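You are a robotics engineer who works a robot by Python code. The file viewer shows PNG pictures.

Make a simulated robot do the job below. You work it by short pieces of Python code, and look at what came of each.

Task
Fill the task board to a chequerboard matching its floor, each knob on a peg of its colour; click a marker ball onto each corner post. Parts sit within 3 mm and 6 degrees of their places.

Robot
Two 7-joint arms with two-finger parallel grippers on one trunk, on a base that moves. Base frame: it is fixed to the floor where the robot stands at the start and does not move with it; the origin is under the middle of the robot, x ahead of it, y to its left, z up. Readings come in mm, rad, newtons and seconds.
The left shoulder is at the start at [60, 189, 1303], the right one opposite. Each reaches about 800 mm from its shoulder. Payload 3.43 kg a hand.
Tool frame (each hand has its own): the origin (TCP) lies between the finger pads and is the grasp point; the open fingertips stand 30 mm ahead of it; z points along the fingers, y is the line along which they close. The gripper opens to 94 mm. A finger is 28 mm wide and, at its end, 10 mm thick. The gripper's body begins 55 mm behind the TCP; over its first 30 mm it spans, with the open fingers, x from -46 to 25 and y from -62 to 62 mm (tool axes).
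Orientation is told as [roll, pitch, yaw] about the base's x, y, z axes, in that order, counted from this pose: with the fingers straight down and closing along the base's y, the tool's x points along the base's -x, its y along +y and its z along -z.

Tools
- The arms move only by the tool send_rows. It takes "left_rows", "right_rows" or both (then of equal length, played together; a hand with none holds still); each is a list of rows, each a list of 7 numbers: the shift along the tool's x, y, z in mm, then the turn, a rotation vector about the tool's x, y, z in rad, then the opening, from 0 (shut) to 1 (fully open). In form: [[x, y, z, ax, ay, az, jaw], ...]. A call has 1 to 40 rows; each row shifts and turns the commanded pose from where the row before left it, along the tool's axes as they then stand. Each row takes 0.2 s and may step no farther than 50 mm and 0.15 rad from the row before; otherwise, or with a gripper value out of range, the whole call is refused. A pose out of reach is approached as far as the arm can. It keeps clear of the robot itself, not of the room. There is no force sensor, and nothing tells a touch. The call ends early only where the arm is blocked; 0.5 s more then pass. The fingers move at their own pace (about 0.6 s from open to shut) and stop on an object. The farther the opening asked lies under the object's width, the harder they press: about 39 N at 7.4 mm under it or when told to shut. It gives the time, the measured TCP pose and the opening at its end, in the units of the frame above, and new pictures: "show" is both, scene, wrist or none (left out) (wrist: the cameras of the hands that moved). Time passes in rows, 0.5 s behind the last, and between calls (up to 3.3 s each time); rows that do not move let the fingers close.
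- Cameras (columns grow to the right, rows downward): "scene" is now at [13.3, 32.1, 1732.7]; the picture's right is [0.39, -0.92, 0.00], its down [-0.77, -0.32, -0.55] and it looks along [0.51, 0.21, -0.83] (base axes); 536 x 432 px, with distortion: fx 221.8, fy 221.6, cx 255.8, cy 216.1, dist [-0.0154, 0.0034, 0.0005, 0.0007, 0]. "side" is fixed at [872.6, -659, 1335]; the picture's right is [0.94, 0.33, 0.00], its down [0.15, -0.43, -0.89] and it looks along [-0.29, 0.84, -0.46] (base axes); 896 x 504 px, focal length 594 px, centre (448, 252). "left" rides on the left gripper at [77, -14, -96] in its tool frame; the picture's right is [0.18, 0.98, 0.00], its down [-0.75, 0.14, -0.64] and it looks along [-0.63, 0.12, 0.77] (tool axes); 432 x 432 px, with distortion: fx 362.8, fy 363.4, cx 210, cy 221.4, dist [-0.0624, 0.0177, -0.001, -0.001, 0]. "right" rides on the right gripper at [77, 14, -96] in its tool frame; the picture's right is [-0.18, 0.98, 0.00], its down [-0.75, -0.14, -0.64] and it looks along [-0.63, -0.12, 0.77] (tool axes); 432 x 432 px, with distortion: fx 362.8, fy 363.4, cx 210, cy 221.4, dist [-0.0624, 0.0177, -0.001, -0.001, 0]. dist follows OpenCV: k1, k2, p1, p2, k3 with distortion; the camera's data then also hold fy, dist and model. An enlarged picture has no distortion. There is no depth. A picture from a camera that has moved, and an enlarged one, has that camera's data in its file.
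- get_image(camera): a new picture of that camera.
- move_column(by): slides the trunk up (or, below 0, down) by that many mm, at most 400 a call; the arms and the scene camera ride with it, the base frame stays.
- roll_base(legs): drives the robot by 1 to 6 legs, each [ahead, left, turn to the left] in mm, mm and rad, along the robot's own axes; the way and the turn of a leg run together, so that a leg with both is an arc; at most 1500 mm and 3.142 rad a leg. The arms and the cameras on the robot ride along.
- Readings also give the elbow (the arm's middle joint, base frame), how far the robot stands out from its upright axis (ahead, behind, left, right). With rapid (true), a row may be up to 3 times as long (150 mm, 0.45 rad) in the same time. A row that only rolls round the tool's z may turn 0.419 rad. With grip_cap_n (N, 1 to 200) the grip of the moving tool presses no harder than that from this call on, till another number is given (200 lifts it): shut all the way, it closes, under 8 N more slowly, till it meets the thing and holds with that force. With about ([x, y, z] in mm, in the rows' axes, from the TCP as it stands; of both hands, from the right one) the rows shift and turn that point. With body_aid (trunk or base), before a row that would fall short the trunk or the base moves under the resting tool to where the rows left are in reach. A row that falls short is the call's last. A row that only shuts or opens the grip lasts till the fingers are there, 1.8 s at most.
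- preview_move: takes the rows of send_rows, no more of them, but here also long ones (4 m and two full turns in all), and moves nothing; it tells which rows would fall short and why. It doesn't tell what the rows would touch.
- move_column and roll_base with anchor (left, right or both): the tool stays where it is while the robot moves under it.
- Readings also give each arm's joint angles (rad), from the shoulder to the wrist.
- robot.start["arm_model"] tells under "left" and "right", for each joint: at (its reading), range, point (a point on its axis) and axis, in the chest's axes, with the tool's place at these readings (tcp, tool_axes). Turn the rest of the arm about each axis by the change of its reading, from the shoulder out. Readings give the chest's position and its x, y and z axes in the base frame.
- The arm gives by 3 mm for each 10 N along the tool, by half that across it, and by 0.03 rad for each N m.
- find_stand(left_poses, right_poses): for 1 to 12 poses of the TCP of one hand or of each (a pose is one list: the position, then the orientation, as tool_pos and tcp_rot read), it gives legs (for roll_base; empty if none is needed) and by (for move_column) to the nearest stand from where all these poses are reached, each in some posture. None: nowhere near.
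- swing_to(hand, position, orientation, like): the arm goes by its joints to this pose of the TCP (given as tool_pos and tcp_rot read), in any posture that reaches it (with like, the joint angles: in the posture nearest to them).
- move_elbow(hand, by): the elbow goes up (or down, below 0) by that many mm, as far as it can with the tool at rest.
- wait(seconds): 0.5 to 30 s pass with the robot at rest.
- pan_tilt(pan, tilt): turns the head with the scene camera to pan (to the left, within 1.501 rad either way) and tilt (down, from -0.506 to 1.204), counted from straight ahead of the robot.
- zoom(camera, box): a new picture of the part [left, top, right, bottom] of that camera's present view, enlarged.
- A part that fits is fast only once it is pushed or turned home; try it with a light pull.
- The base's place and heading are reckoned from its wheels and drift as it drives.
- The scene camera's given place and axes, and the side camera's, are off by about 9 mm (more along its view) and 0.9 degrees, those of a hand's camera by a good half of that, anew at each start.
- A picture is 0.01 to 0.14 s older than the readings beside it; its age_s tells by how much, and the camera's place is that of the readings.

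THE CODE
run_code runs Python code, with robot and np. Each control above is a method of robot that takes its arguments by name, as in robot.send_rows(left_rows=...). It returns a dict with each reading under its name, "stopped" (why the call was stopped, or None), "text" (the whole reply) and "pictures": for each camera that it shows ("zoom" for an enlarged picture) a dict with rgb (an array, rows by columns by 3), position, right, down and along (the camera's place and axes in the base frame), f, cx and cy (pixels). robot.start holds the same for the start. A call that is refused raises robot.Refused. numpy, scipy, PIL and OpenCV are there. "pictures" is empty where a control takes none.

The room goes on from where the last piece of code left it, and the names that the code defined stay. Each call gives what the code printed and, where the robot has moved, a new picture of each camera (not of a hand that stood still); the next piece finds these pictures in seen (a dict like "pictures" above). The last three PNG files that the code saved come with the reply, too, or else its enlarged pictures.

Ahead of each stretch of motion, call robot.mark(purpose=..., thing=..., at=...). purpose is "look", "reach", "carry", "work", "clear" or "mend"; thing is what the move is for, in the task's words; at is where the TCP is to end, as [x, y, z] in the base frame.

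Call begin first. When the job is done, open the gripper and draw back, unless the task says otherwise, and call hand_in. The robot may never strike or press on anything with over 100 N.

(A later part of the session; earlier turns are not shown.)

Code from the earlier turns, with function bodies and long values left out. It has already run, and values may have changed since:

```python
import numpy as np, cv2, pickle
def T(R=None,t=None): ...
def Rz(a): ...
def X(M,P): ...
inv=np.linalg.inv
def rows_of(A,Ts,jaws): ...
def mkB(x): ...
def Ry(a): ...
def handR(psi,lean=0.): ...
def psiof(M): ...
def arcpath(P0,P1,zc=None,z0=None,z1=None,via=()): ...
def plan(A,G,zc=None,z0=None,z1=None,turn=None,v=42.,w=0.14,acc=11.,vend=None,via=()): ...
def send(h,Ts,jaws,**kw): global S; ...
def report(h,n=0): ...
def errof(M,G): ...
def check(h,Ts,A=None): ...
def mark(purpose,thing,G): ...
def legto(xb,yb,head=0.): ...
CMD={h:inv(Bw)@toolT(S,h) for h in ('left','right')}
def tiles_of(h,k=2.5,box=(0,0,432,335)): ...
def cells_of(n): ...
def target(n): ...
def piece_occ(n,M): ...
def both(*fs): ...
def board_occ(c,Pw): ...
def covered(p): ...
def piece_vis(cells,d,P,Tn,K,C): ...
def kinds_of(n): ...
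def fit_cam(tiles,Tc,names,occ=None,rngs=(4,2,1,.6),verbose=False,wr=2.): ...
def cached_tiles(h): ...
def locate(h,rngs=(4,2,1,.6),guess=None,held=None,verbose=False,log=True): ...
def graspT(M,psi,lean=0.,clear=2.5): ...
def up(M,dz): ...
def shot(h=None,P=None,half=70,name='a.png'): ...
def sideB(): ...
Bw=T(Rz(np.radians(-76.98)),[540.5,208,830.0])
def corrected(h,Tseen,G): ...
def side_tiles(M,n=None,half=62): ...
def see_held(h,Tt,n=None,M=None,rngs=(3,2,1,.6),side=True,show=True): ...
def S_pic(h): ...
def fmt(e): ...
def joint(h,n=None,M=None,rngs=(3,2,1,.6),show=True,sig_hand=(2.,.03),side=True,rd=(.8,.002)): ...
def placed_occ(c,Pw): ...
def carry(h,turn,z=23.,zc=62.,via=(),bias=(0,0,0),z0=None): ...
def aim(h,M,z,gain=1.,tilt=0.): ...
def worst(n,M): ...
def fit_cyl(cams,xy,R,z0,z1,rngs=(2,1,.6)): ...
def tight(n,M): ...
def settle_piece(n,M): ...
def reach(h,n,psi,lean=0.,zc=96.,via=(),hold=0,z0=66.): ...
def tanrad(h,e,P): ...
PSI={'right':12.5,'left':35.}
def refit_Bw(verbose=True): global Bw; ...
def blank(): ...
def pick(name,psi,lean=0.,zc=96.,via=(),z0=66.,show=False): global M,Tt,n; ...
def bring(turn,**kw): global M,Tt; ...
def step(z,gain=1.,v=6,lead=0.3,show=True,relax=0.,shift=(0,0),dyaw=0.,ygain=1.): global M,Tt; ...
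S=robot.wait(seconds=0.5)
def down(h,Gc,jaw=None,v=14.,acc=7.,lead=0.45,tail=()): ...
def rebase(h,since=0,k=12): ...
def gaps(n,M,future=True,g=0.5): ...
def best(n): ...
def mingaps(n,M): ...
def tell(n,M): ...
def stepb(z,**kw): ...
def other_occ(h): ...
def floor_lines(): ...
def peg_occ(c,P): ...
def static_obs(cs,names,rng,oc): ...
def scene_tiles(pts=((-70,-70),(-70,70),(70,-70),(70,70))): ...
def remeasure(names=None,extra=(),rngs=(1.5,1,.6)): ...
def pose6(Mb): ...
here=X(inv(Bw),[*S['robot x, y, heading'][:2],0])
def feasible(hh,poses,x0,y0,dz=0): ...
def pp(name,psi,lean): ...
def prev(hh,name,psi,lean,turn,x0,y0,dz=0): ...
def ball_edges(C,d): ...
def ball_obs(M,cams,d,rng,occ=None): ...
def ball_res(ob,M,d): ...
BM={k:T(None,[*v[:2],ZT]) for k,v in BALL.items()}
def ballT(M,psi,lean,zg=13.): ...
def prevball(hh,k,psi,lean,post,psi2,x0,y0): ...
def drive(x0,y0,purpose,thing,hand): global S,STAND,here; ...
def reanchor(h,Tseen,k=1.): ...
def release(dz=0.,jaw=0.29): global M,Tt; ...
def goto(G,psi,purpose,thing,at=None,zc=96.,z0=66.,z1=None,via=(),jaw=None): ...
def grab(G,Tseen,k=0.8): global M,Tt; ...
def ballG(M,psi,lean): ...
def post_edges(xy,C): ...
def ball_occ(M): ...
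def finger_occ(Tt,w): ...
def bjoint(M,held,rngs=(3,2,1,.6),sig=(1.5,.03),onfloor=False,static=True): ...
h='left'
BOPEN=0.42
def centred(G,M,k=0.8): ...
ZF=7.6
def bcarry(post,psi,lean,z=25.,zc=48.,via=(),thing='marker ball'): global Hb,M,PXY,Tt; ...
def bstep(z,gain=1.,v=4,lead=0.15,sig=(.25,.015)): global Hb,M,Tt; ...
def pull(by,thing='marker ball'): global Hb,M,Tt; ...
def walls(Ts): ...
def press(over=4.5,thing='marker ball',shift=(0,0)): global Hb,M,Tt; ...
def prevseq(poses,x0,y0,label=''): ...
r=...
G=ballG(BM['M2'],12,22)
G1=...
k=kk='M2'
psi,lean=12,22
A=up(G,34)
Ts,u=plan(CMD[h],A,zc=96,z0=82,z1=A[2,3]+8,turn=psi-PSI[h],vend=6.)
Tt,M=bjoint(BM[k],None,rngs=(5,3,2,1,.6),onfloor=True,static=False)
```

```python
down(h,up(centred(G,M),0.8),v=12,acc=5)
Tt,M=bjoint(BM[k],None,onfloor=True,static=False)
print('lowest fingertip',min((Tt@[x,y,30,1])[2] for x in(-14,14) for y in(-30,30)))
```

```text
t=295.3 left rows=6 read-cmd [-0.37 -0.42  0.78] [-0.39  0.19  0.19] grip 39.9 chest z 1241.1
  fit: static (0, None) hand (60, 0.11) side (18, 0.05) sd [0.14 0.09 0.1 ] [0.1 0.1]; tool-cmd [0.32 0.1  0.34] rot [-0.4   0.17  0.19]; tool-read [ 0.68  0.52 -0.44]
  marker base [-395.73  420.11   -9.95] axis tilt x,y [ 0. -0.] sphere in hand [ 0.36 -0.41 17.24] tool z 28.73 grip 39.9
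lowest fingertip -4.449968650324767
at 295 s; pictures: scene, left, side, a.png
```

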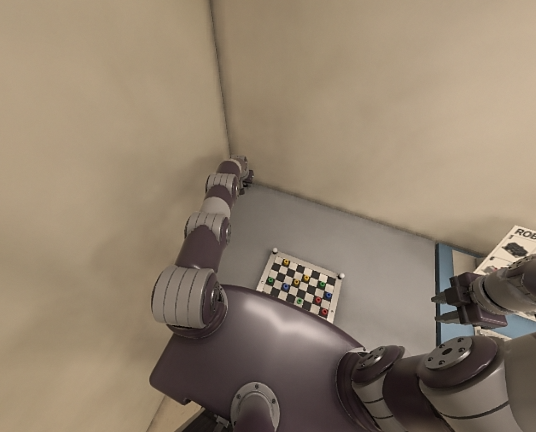

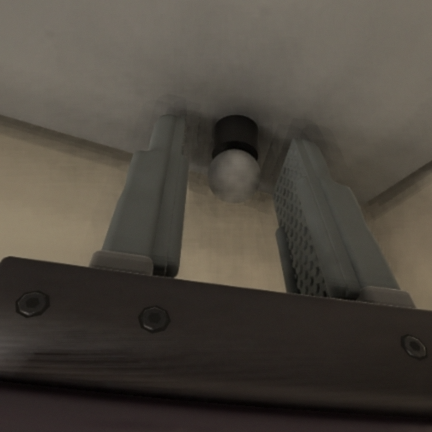

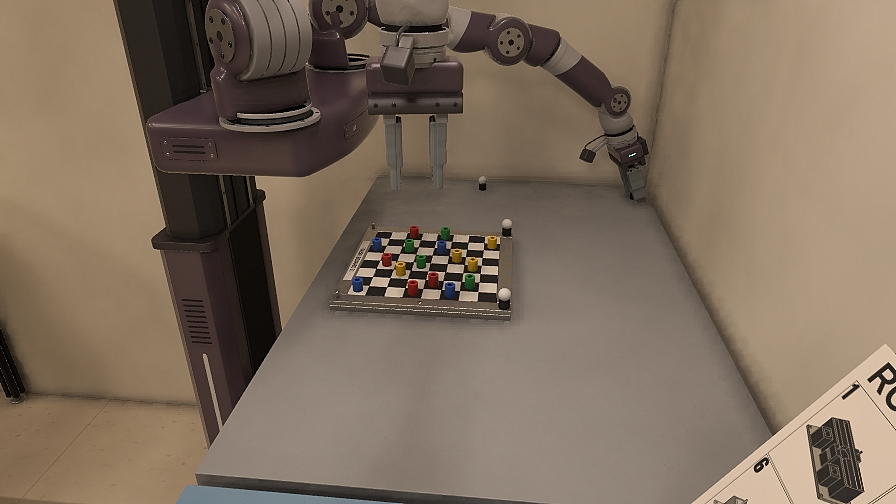

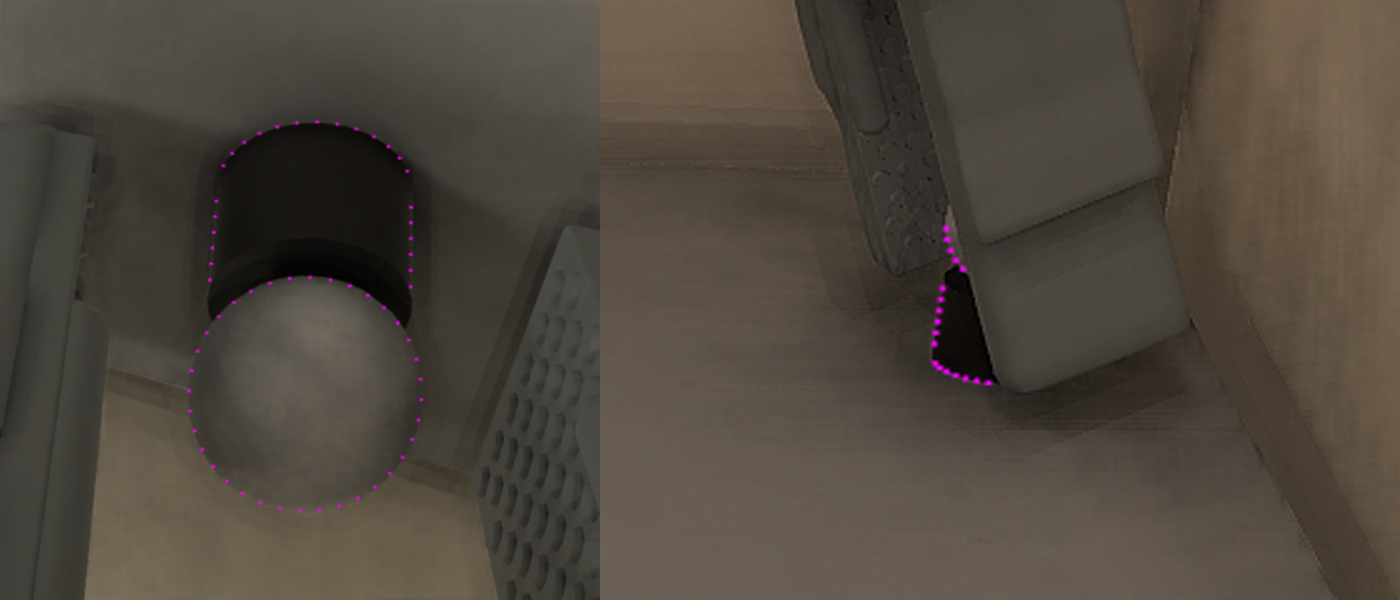

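```python
send(h,[CMD[h]],0.)
Hb=inv(Tt)@M; Hb0=Hb.copy()
Tt,M=bjoint(None,Hb,sig=(.3,.02),static=False); Hb=inv(Tt)@M
print(np.round(Hb,3),np.round(Hb0[:3,3],2))
psi2=88; YB=-400.; dy=here[1]-YB
R=Rz(np.radians(psi2-PSI[h]))@CMD[h][:3,:3]; G2=T(R,np.r_[-132,-132+dy,46]-R@Hb0[:3,3]); dz=G2[2,3]-46
Ts,u=plan(CMD[h],G2,zc=52+dz,z0=2+dz,z1=46+dz,turn=psi2-PSI[h],v=32,w=0.12,acc=7,vend=6.)
for T_ in Ts: print(np.round((T_@Hb0)[:3,3]),np.round(np.degrees(np.arctan2(T_[1,0],T_[0,0]))+90),walls([T_]))
print(check(h,Ts), legto(here[0],YB))
```

```text
t=295.8 left rows=1 read-cmd [ 1.06  0.89 -0.62] [-0.41  0.29  0.24] grip 17.7 chest z 1241.1
  fit: static (0, None) hand (34, 0.09) side (19, 0.02) sd [0.94 0.24 0.37] [0.6 0.6]; tool-cmd [0.66 0.32 0.09] rot [-0.42  0.29  0.24]; tool-read [-0.41 -0.57  0.7 ]
  marker base [-395.44  420.56   -9.8 ] axis tilt x,y [-0.5 -0. ] sphere in hand [-0.04 -0.28 16.97] tool z 28.47 grip 17.7
[[ 0.191 -0.909 -0.37   8.293]
 [-0.977 -0.211  0.014 -0.603]
 [-0.091  0.359 -0.929 37.882]
 [ 0.     0.     0.     1.   ]] [ 8.66 -0.5  38.17]
[-396.  420.   -7.] 12.0 back wall 18 (row 0), left wall 30 (row 0)
[-396.  420.    4.] 12.0 back wall 18 (row 0), left wall 30 (row 0)
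[-394.  417.   19.] 13.0 back wall 21 (row 0), left wall 32 (row 0)
[-385.  404.   37.] 15.0 back wall 31 (row 0), left wall 40 (row 0)
[-371.  382.   49.] 19.0 back wall 49 (row 0), left wall 55 (row 0)
[-355.  357.   52.] 24.0 back wall 70 (row 0), left wall 72 (row 0)
[-338.  331.   52.] 29.0 back wall 92 (row 0), left wall 90 (row 0)
[-321.  305.   52.] 34.0 back wall 113 (row 0), left wall 108 (row 0)
[-305.  280.   52.] 39.0 back wall 136 (row 0), left wall 127 (row 0)
[-288.  254.   52.] 43.0 back wall 159 (row 0), left wall 146 (row 0)
[-271.  228.   52.] 48.0 back wall 182 (row 0), left wall 165 (row 0)
[-255.  202.   52.] 53.0 back wall 205 (row 0), left wall 185 (row 0)
[-238.  176.   52.] 58.0 back wall 229 (row 0), left wall 206 (row 0)
[-221.  150.   52.] 63.0 back wall 254 (row 0), left wall 226 (row 0)
[-204.  125.   52.] 67.0 back wall 279 (row 0), left wall 247 (row 0)
[-187.   99.   52.] 72.0 back wall 304 (row 0), left wall 269 (row 0)
[-171.   73.   52.] 77.0 back wall 329 (row 0), left wall 290 (row 0)
[-157.   52.   52.] 81.0 back wall 351 (row 0), left wall 308 (row 0)
[-146.   35.   51.] 84.0 back wall 368 (row 0), left wall 322 (row 0)
[-138.   23.   49.] 86.0 back wall 380 (row 0), left wall 332 (row 0)
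[-133.   16.   48.] 88.0 back wall 388 (row 0), left wall 337 (row 0)
[-132.   14.   46.] 88.0 back wall 390 (row 0), left wall 339 (row 0)
True [-145.3510865803232, 0.7343788608200003, -0.0029542366698982747]
at 296 s; pictures: scene, left, side, a.png
```

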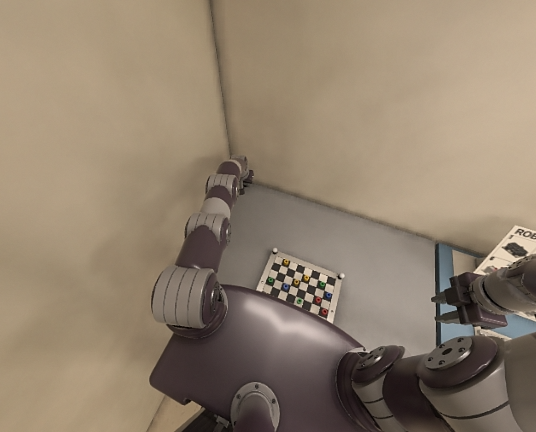

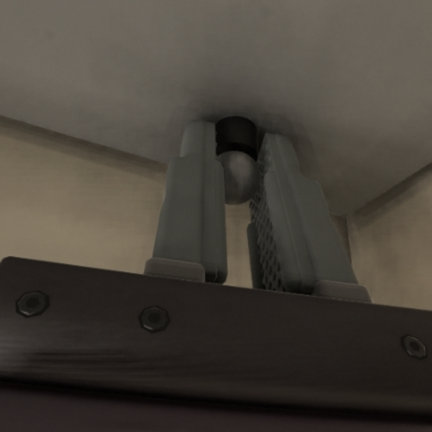

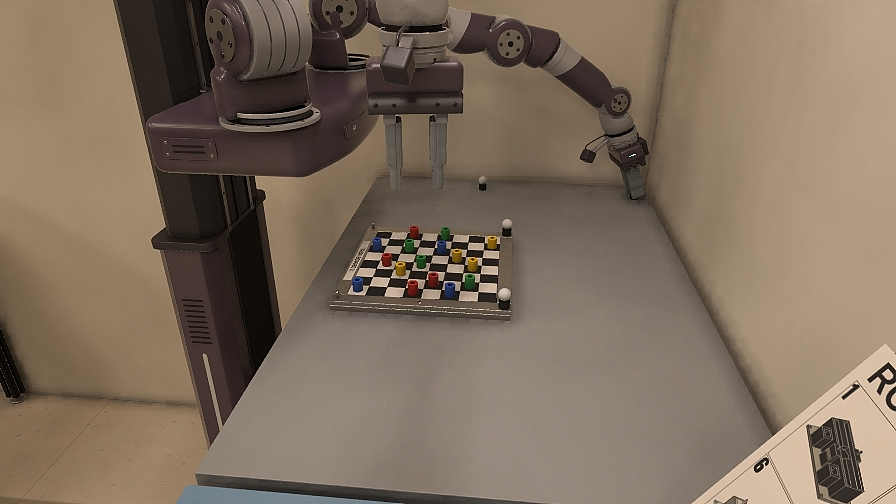

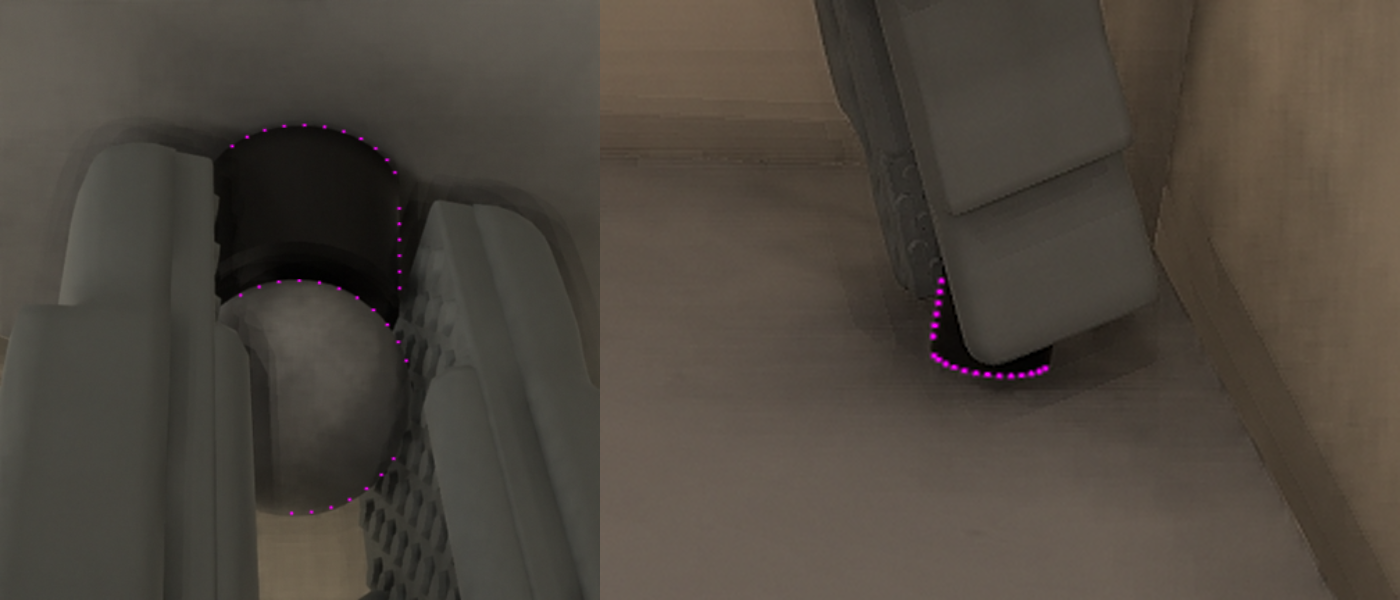

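```python
mark('carry','third marker ball to the near-left post',G2); send(h,Ts,0.); PSI[h]=psi2
print(S['left_joint angles'],np.round(X(inv(Bw),S['left_elbow'])))
if S[h+'_grip_width']>14:
    Tt,M=bjoint(None,Hb,sig=(.7,.03)); Hb=inv(Tt)@M
```

```text
t=301.1 left rows=22 read-cmd [-1.47 -1.35  0.93] [ 0.1  -0.12  0.08] grip 17.6 chest z 1239.8
[-0.684, 0.183, 1.335, 1.484, -0.707, 0.478, 2.901] [-95. -48. 540.]
  fit: static (115, 0.04) hand (35, 0.05) side (24, 0.02) sd [0.16 0.25 0.19] [0.7 0.6]; tool-cmd [-1.08 -0.91  1.5 ] rot [ 0.09 -0.12  0.04]; tool-read [0.4  0.43 0.56]
  marker base [-133.09   13.39   47.62] axis tilt x,y [ 0.9 -0.6] sphere in hand [ 0.48 -0.32 17.05] tool z 86.13 grip 17.6
at 301 s; pictures: scene, left, side, a.png
```

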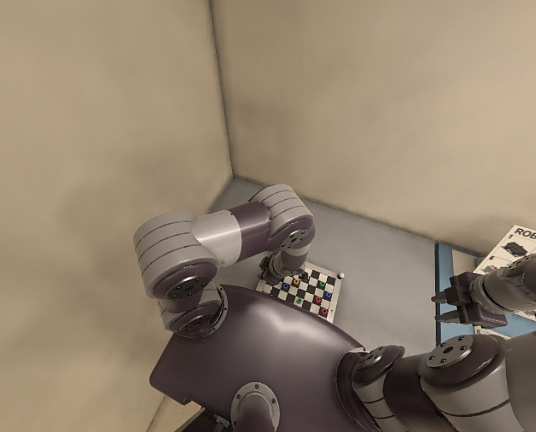

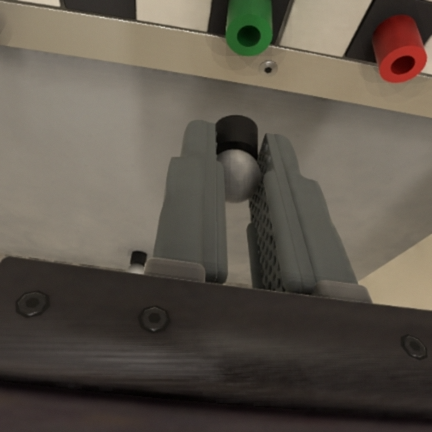

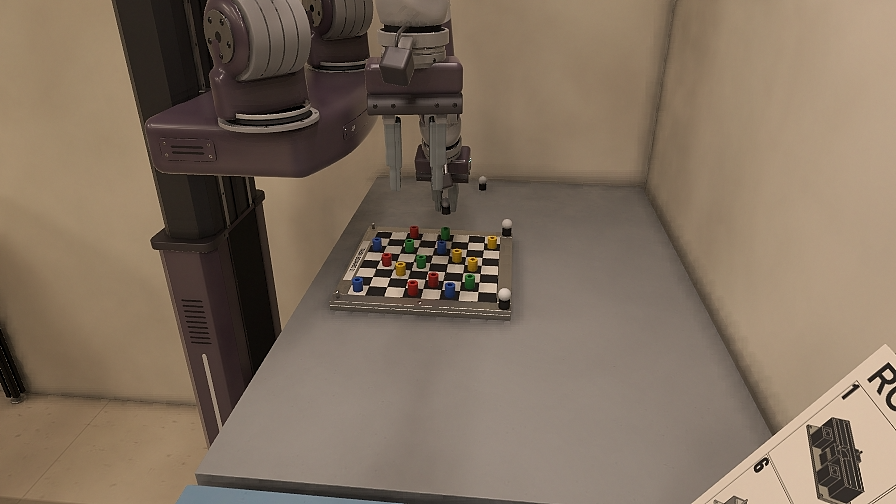

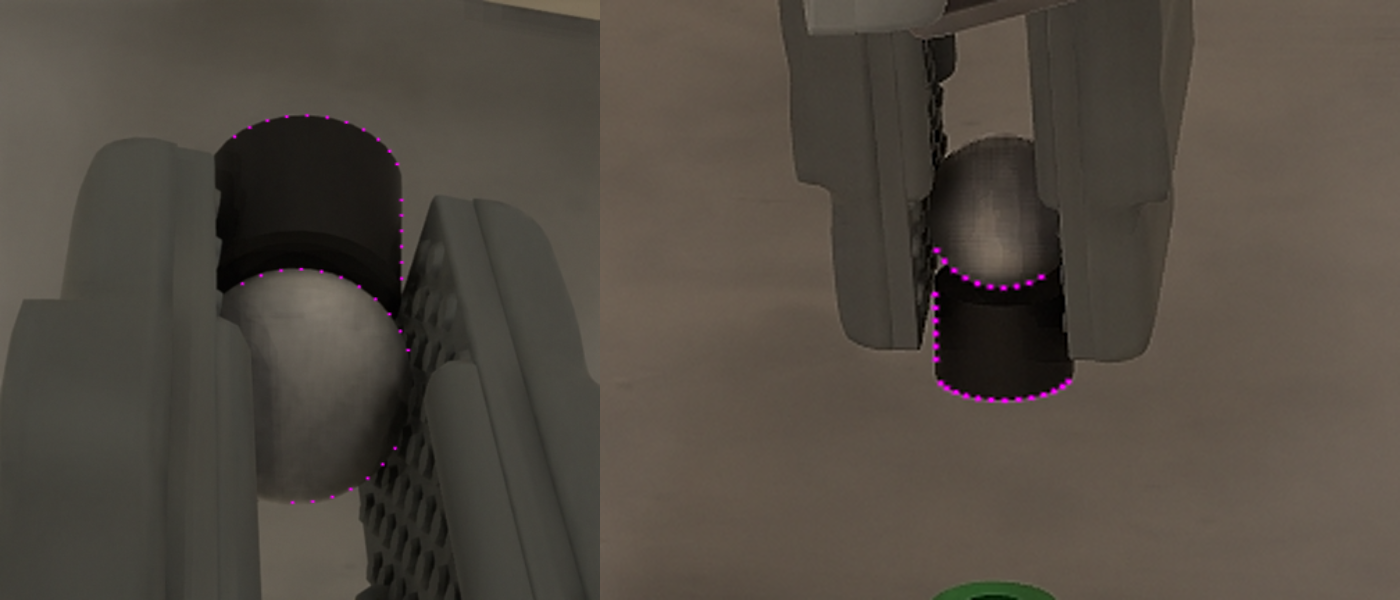

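```python
drive(here[0],YB,'carry','third marker ball to the near-left post',h)
PXY=np.array([-132.,-132.])
print(S[h+'_grip_width'])
Tt,M=bjoint(None,Hb,rngs=(6,4,2,1,.6),sig=(.3,.015)); Hb=inv(Tt)@M; print('base-post',np.round(M[:2,3]-PXY,2))
```

```text
[-145.3510865803232, 0.7343788608200003, 0.0]
None [155.7, 143.5, 0.227] [151.4, 143.4, 1239.5]
stand [ -23.7 -390.7 -830.3]
left read-cmd [0.66 2.44 2.33] rot [ 0.16 -0.06 -0.18]
right read-cmd [3.67 0.31 0.29] rot [-0.   -0.    0.06]
17.6
  fit: static (25, 0.04) hand (35, 0.04) side (23, 0.03) sd [0.15 0.25 0.17] [0.5 0.5]; tool-cmd [0.83 2.3  1.75] rot [ 0.17 -0.07 -0.17]; tool-read [ 0.17 -0.14 -0.58]
  marker base [-131.73 -128.64   47.9 ] axis tilt x,y [ 1.  -0.7] sphere in hand [ 0.48 -0.34 17.03] tool z 86.38 grip 17.6
base-post [0.27 3.36]
at 303 s; pictures: scene, right, left, side, a.png
```

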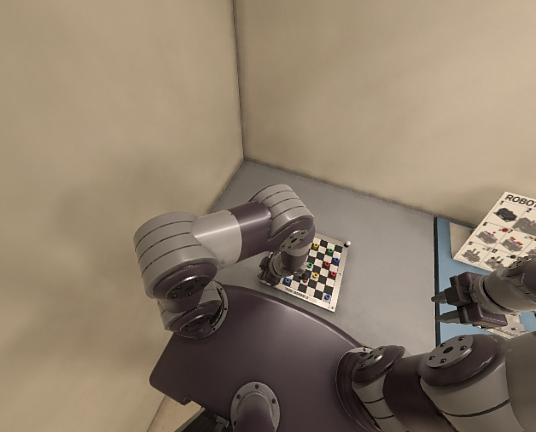

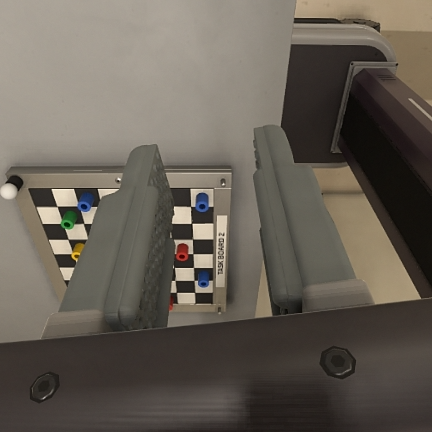

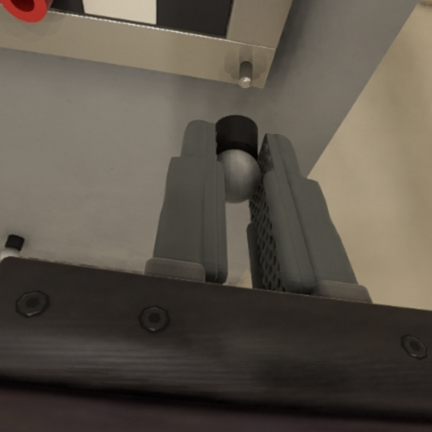

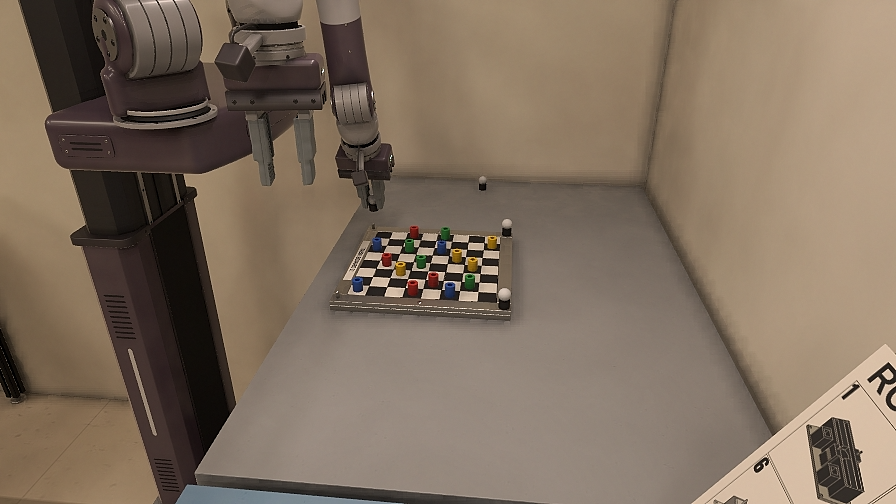

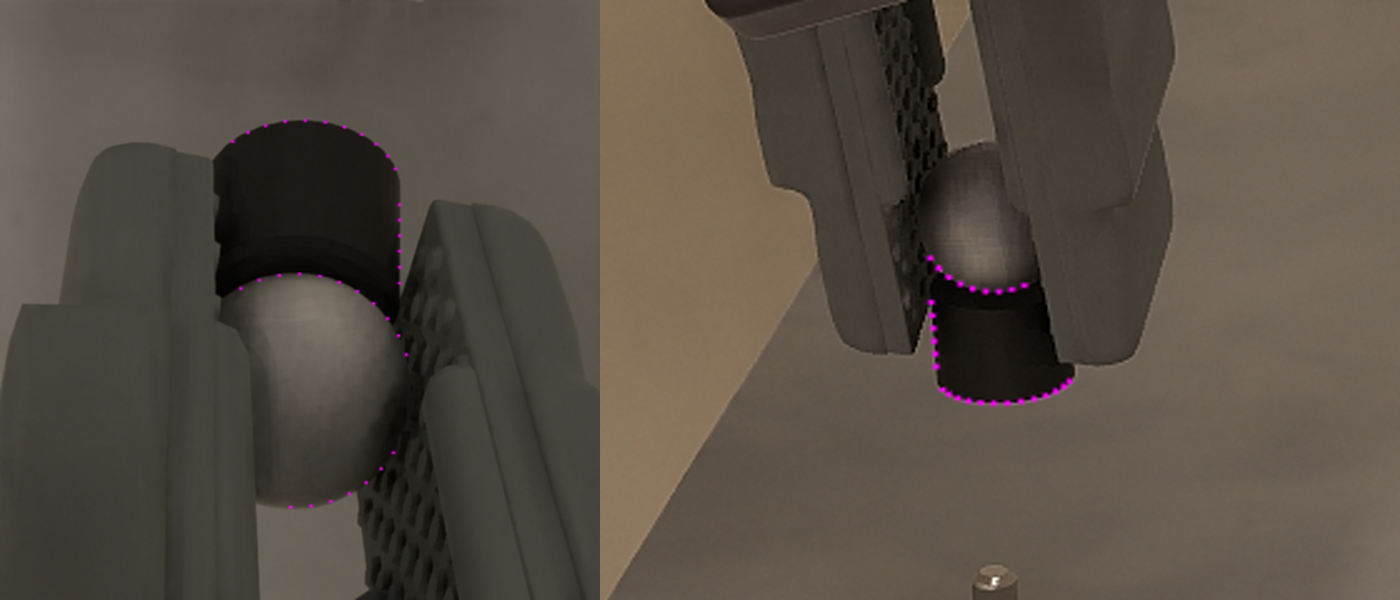

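```python
for k_ in CMD: CMD[k_]=T(None,[1.4,2.8,0])@CMD[k_]
Gp=up(CMD[h],-52); Gp[:2,3]+=PXY-M[:2,3]; Ts,u=plan(CMD[h],Gp,v=6,acc=4); print(check(h,Ts))
if check(h,Ts):
    mark('carry','third marker ball onto the near-left post',up(Gp,52+ZF-M[2,3]))
    bstep(22,gain=1.,v=10,lead=0.5); print(S['left_joint angles'])
```

```text
True
t=304.4 left rows=6 read-cmd [-0.7   1.1   0.73] [ 0.05 -0.06 -0.19] grip 17.6 chest z 1237.3
  fit: static (34, 0.06) hand (35, 0.04) side (21, 0.05) sd [0.14 0.24 0.17] [0.5 0.5]; tool-cmd [-0.33  1.15  1.29] rot [ 0.05 -0.07 -0.24]; tool-read [0.38 0.05 0.56]
  marker base [-131.72 -130.4    21.57] axis tilt x,y [ 1.  -0.6] sphere in hand [ 0.48 -0.37 16.99] tool z 60.02 grip 17.6
base-post [0.28 1.6 ]
[-0.693, 0.222, 1.436, 1.353, -0.714, 0.471, 2.918]
at 304 s; pictures: scene, left, side, a.png
```

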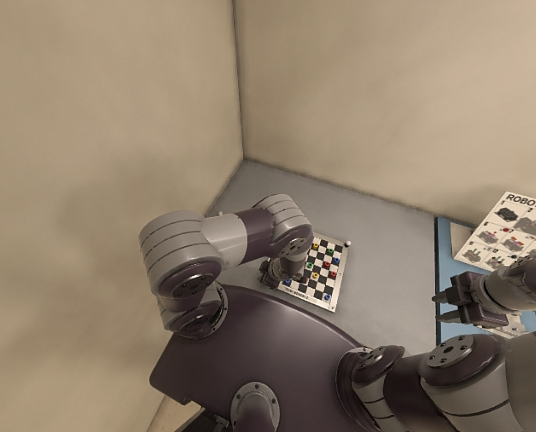

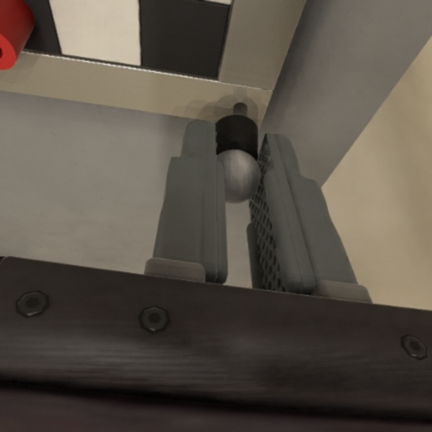

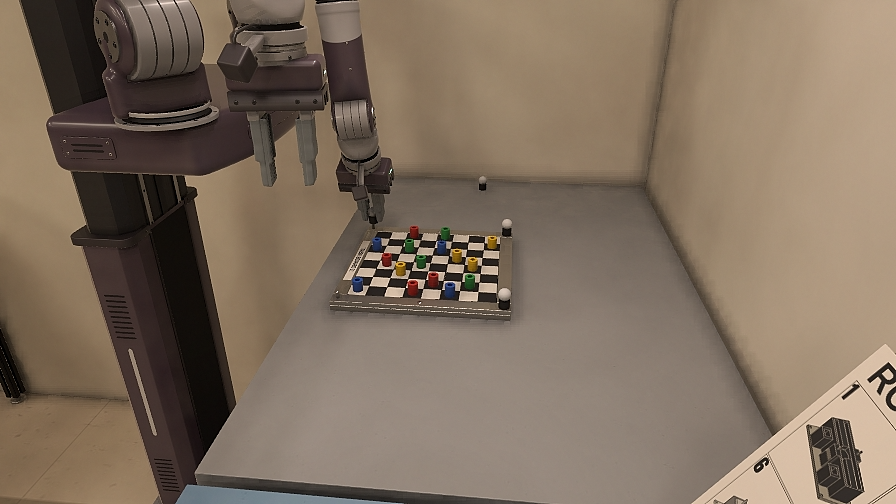

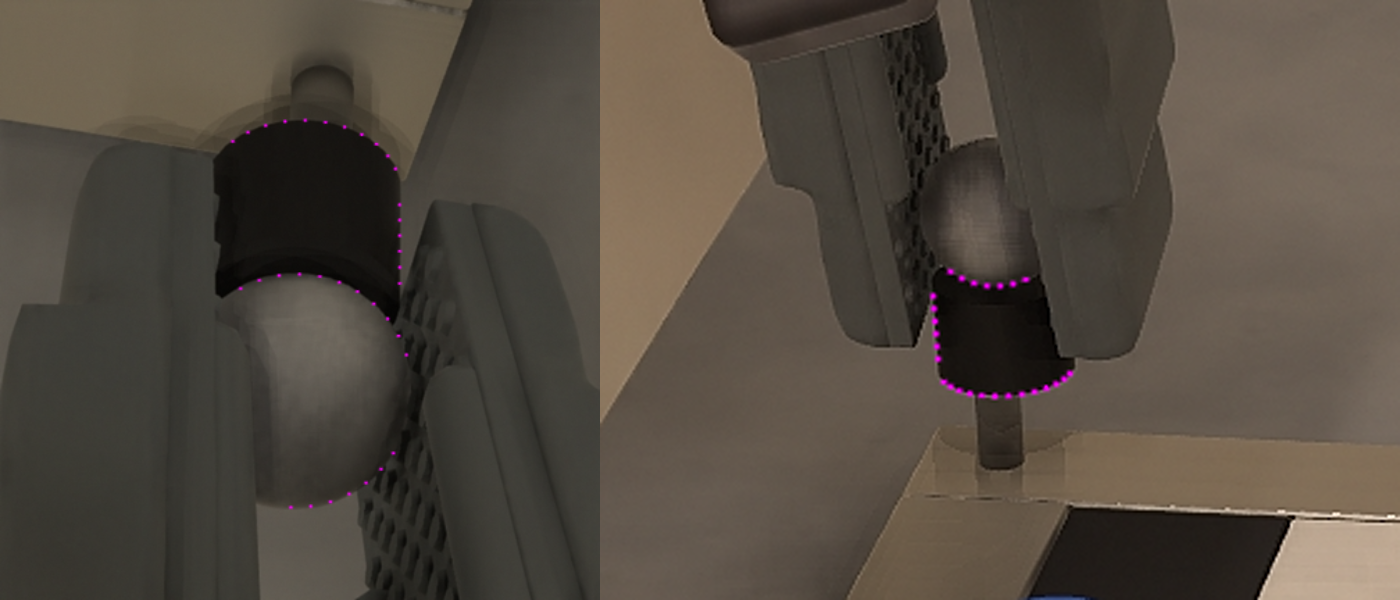

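```python
bstep(13,gain=0.85)
```

```text
t=305.7 left rows=4 read-cmd [0.22 1.89 1.7 ] [ 0.16 -0.06 -0.23] grip 17.6 chest z 1237.3
  fit: static (33, 0.09) hand (36, 0.05) side (19, 0.07) sd [0.13 0.21 0.17] [0.5 0.5]; tool-cmd [-0.29  0.68  1.3 ] rot [ 0.21 -0.09 -0.23]; tool-read [-0.51 -1.22 -0.41]
  marker base [-131.92 -132.17   12.92] axis tilt x,y [ 0.8 -0.7] sphere in hand [ 0.45 -0.33 17.09] tool z 51.46 grip 17.6
base-post [ 0.08 -0.17]
at 306 s; pictures: scene, left, side, a.png
```

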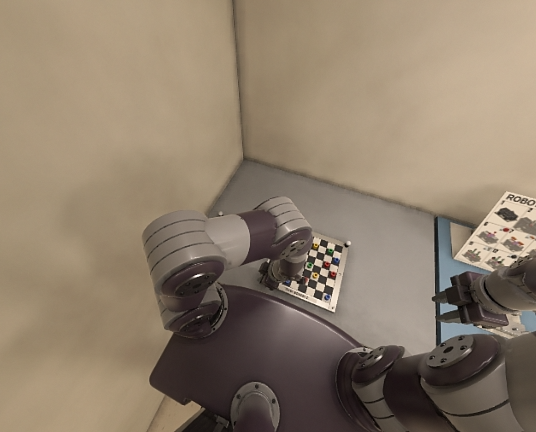

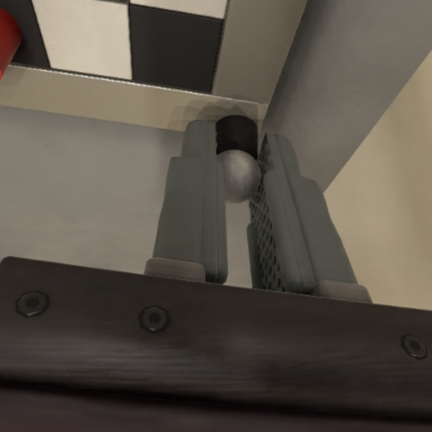

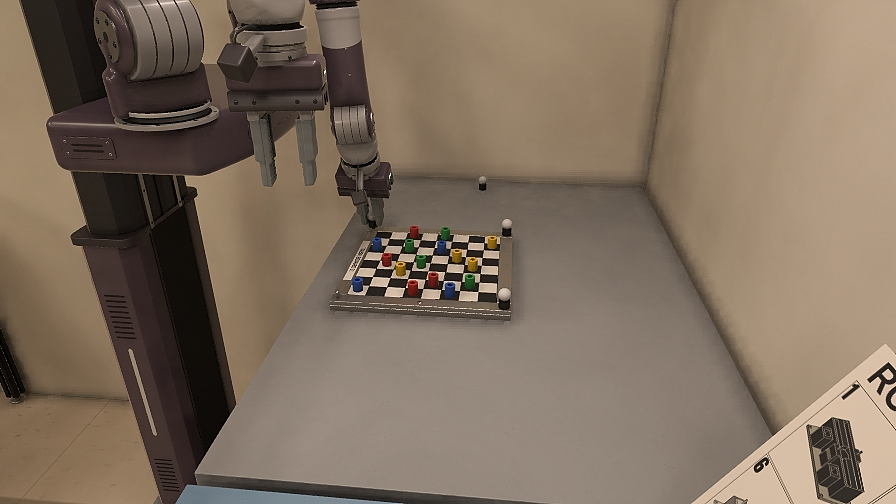

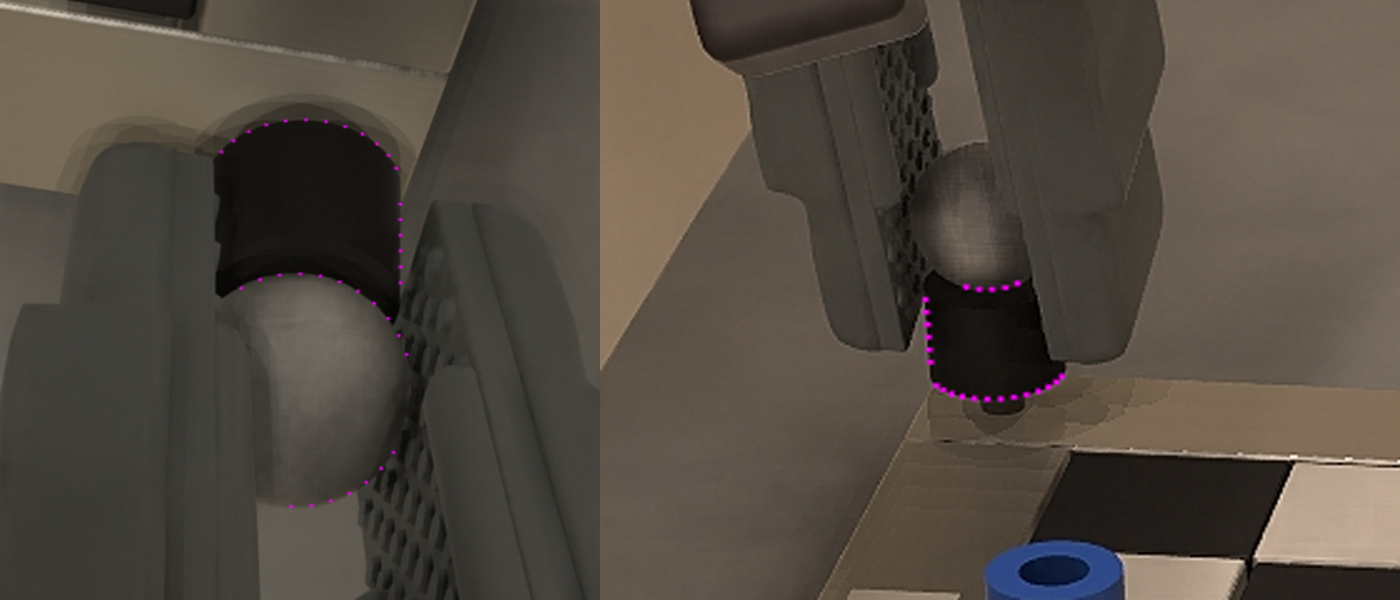

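```python
press(8.5,'third marker ball',shift=(0,0.1))
```

```text
t=307.2 left rows=7 read-cmd [0.23 2.71 8.64] [ 0.22  0.28 -0.2 ] grip 17.6 chest z 1237.5
  fit: static (32, 0.08) hand (36, 0.05) side (19, 0.06) sd [0.16 0.25 0.19] [0.6 0.5]; tool-cmd [-0.27  0.98  8.81] rot [ 0.26  0.25 -0.2 ]; tool-read [-0.5  -1.74  0.17]
  marker base [-132.15 -131.85    7.86] axis tilt x,y [ 0.7 -0.5] sphere in hand [ 0.32 -0.32 17.23] tool z 46.44 grip 17.6
base-post [-0.15  0.15]
at 307 s; pictures: scene, left, side, a.png
```

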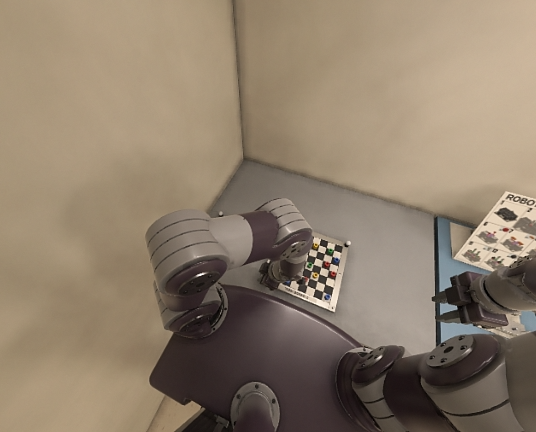

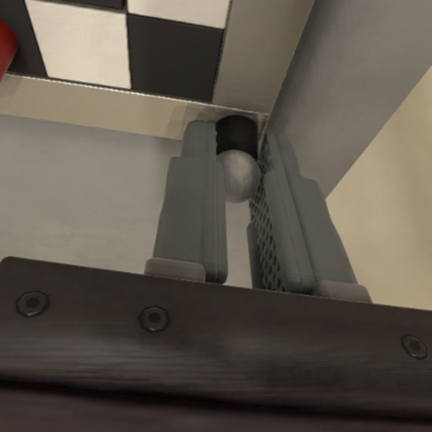

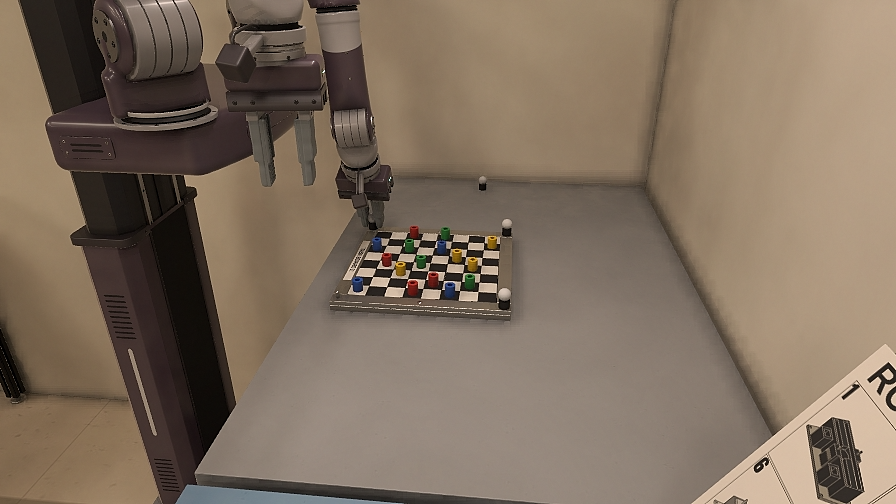

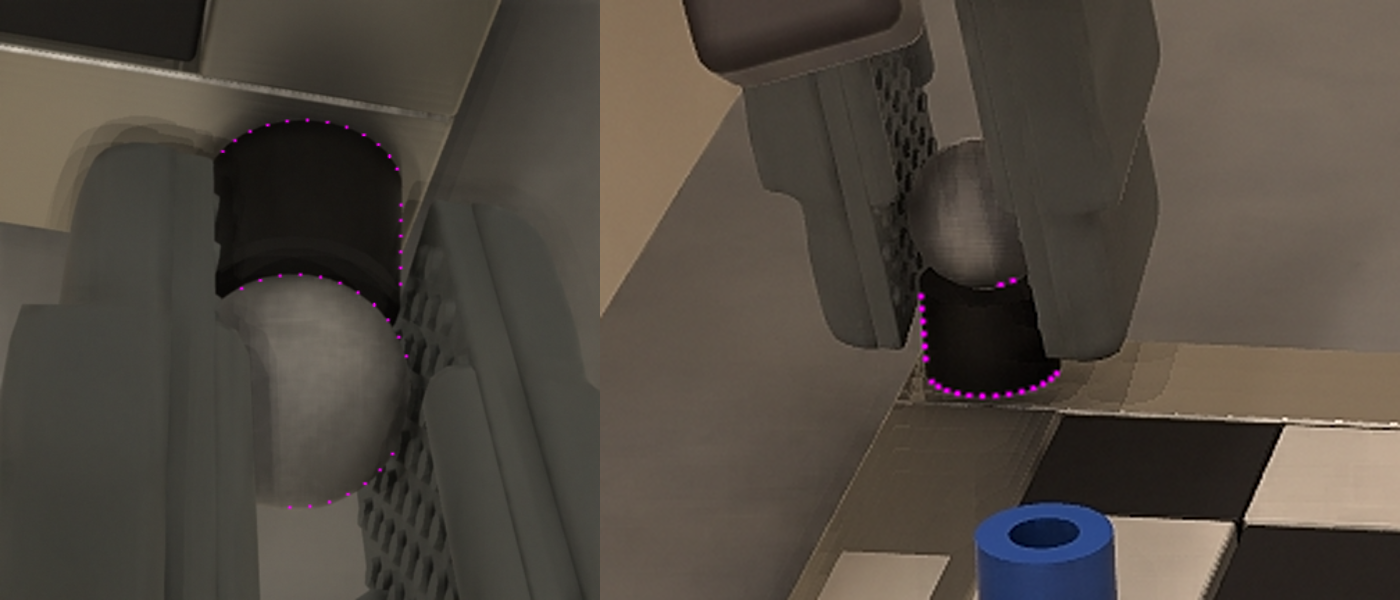

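```python
pull(9.6,'third marker ball')
```

```text
t=308.5 left rows=6 read-cmd [-0.16  2.8  -0.16] [ 0.1  -0.06 -0.27] grip 17.6 chest z 1236.5
  fit: static (32, 0.09) hand (36, 0.05) side (19, 0.05) sd [0.16 0.25 0.19] [0.6 0.6]; tool-cmd [-1.04  1.15  0.85] rot [ 0.15 -0.09 -0.27]; tool-read [-0.89 -1.66  1.01]
  marker base [-132.75 -131.8     9.39] axis tilt x,y [ 0.2 -0.3] sphere in hand [ 0.24 -0.3  17.34] tool z 48.08 grip 17.6
base-post [-0.75  0.2 ]
at 309 s; pictures: scene, side, a.png
```

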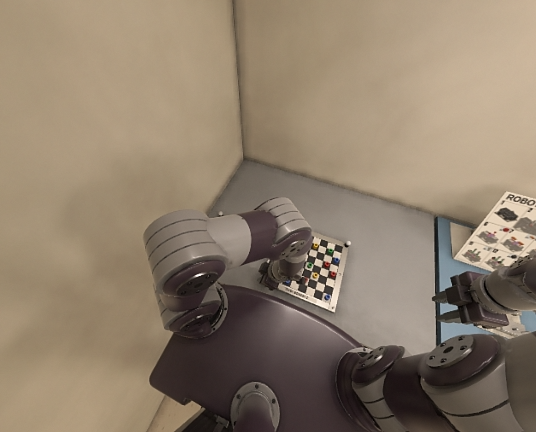

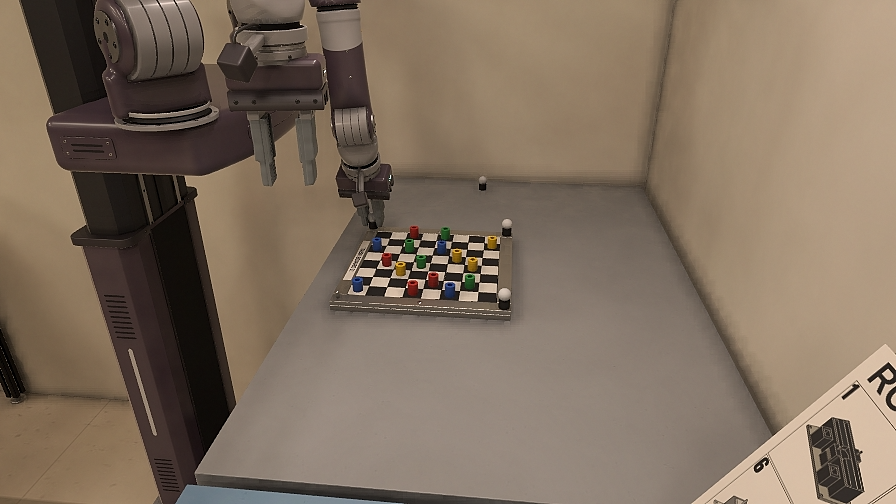

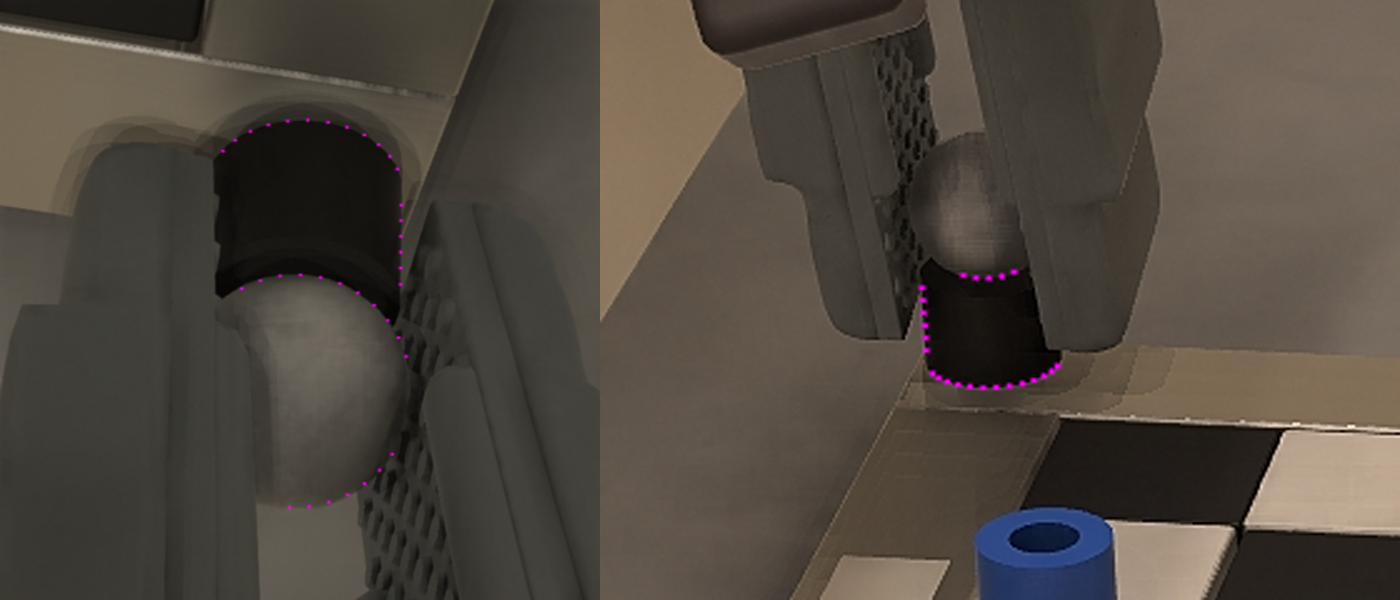

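```python
G=up(CMD[h],21.5-M[2,3]); mark('work','third marker ball (lift clear to press again)',G)
Ts,u=plan(CMD[h],G,v=6,acc=4); send(h,Ts,0.)
Tt,M=bjoint(None,Hb,sig=(.25,.015)); Hb=inv(Tt)@M; print('base-post',np.round(M[:2,3]-PXY,2))
```

```text
t=309.7 left rows=4 read-cmd [-0.6   1.78  0.73] [ 0.1  -0.06 -0.27] grip 17.6 chest z 1236.5
  fit: static (28, 0.04) hand (36, 0.05) side (21, 0.05) sd [0.14 0.26 0.17] [0.5 0.5]; tool-cmd [-0.75  1.17  0.98] rot [ 0.18 -0.07 -0.21]; tool-read [-0.15 -0.6   0.25]
  marker base [-132.47 -131.76   21.63] axis tilt x,y [ 0.2 -0.4] sphere in hand [ 0.2  -0.28 17.35] tool z 60.32 grip 17.6
base-post [-0.47  0.24]
at 310 s; pictures: scene, left, side, a.png
```

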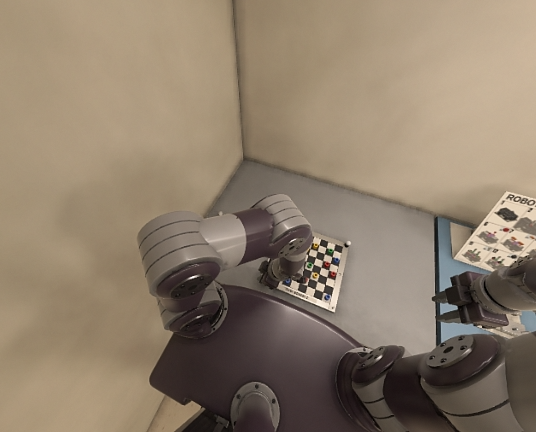

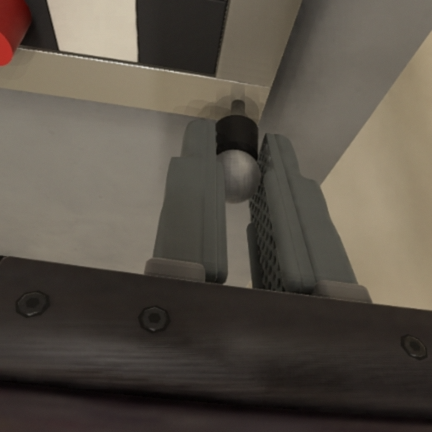

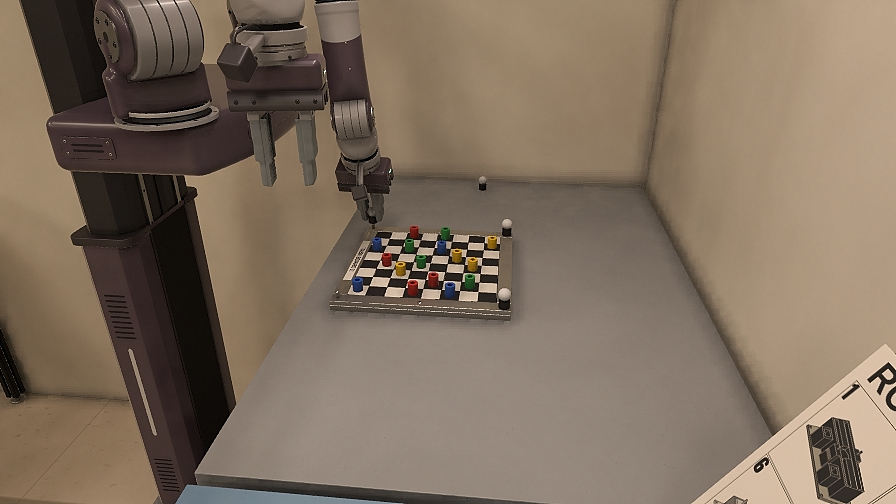

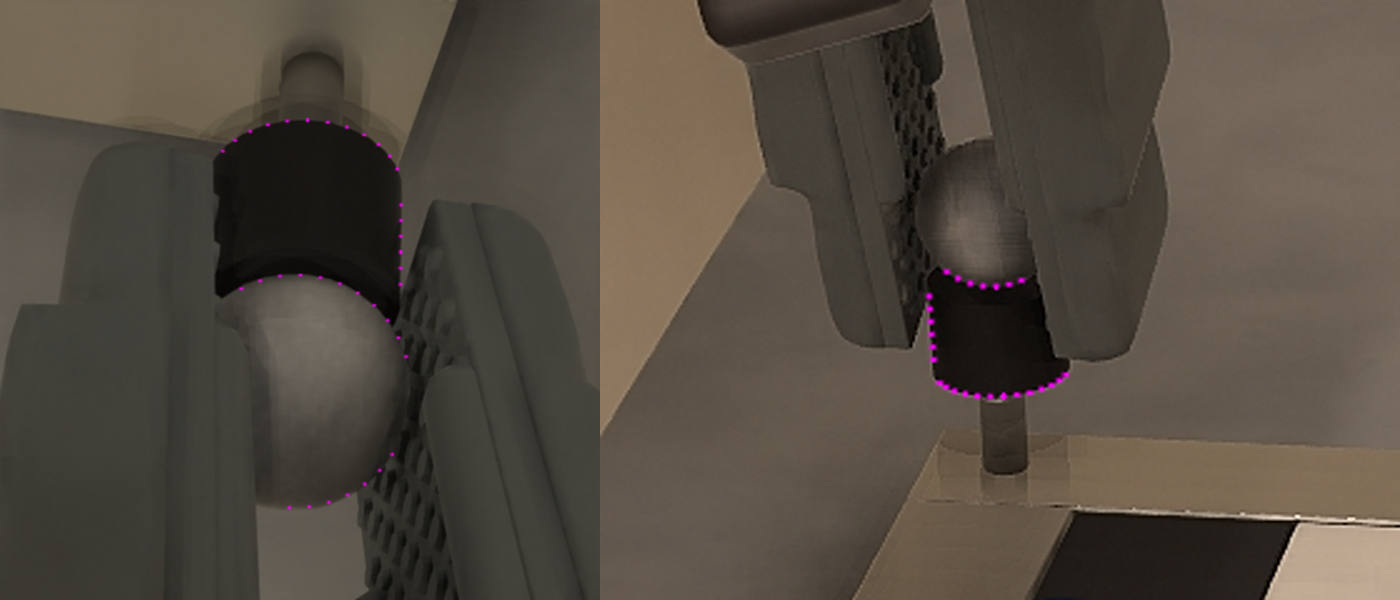

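```python
def press(over=4.5,thing='marker ball',shift=(0,0),hold=2):
    global Tt,M,Hb
    zc=(CMD[h]@Hb)[2,3]; G=up(CMD[h],ZF-over-zc); G[:2,3]+=shift; mark('work',thing,up(G,over))
    down(h,G,jaw=0.,v=3.5,acc=2,lead=0.1,tail=(0.,)*hold)
    Tt,M=bjoint(None,Hb,sig=(.4,.015)); Hb=inv(Tt)@M; print('base-post',np.round(M[:2,3]-PXY,2))
press(9.5,'third marker ball',shift=(0.,0.),hold=2)
```

```text
t=311.7 left rows=10 read-cmd [-0.98  2.38  8.79] [ 0.38  0.33 -0.26] grip 17.6 chest z 1238.3
  fit: static (32, 0.09) hand (36, 0.04) side (19, 0.03) sd [0.16 0.25 0.19] [0.6 0.6]; tool-cmd [-0.3   0.95  9.58] rot [ 0.42  0.3  -0.27]; tool-read [ 0.68 -1.43  0.79]
  marker base [-132.28 -131.88    7.72] axis tilt x,y [ 0.4 -0.4] sphere in hand [ 0.15 -0.29 17.37] tool z 46.36 grip 17.6
base-post [-0.28  0.12]
at 312 s; pictures: scene, left, side, a.png
```

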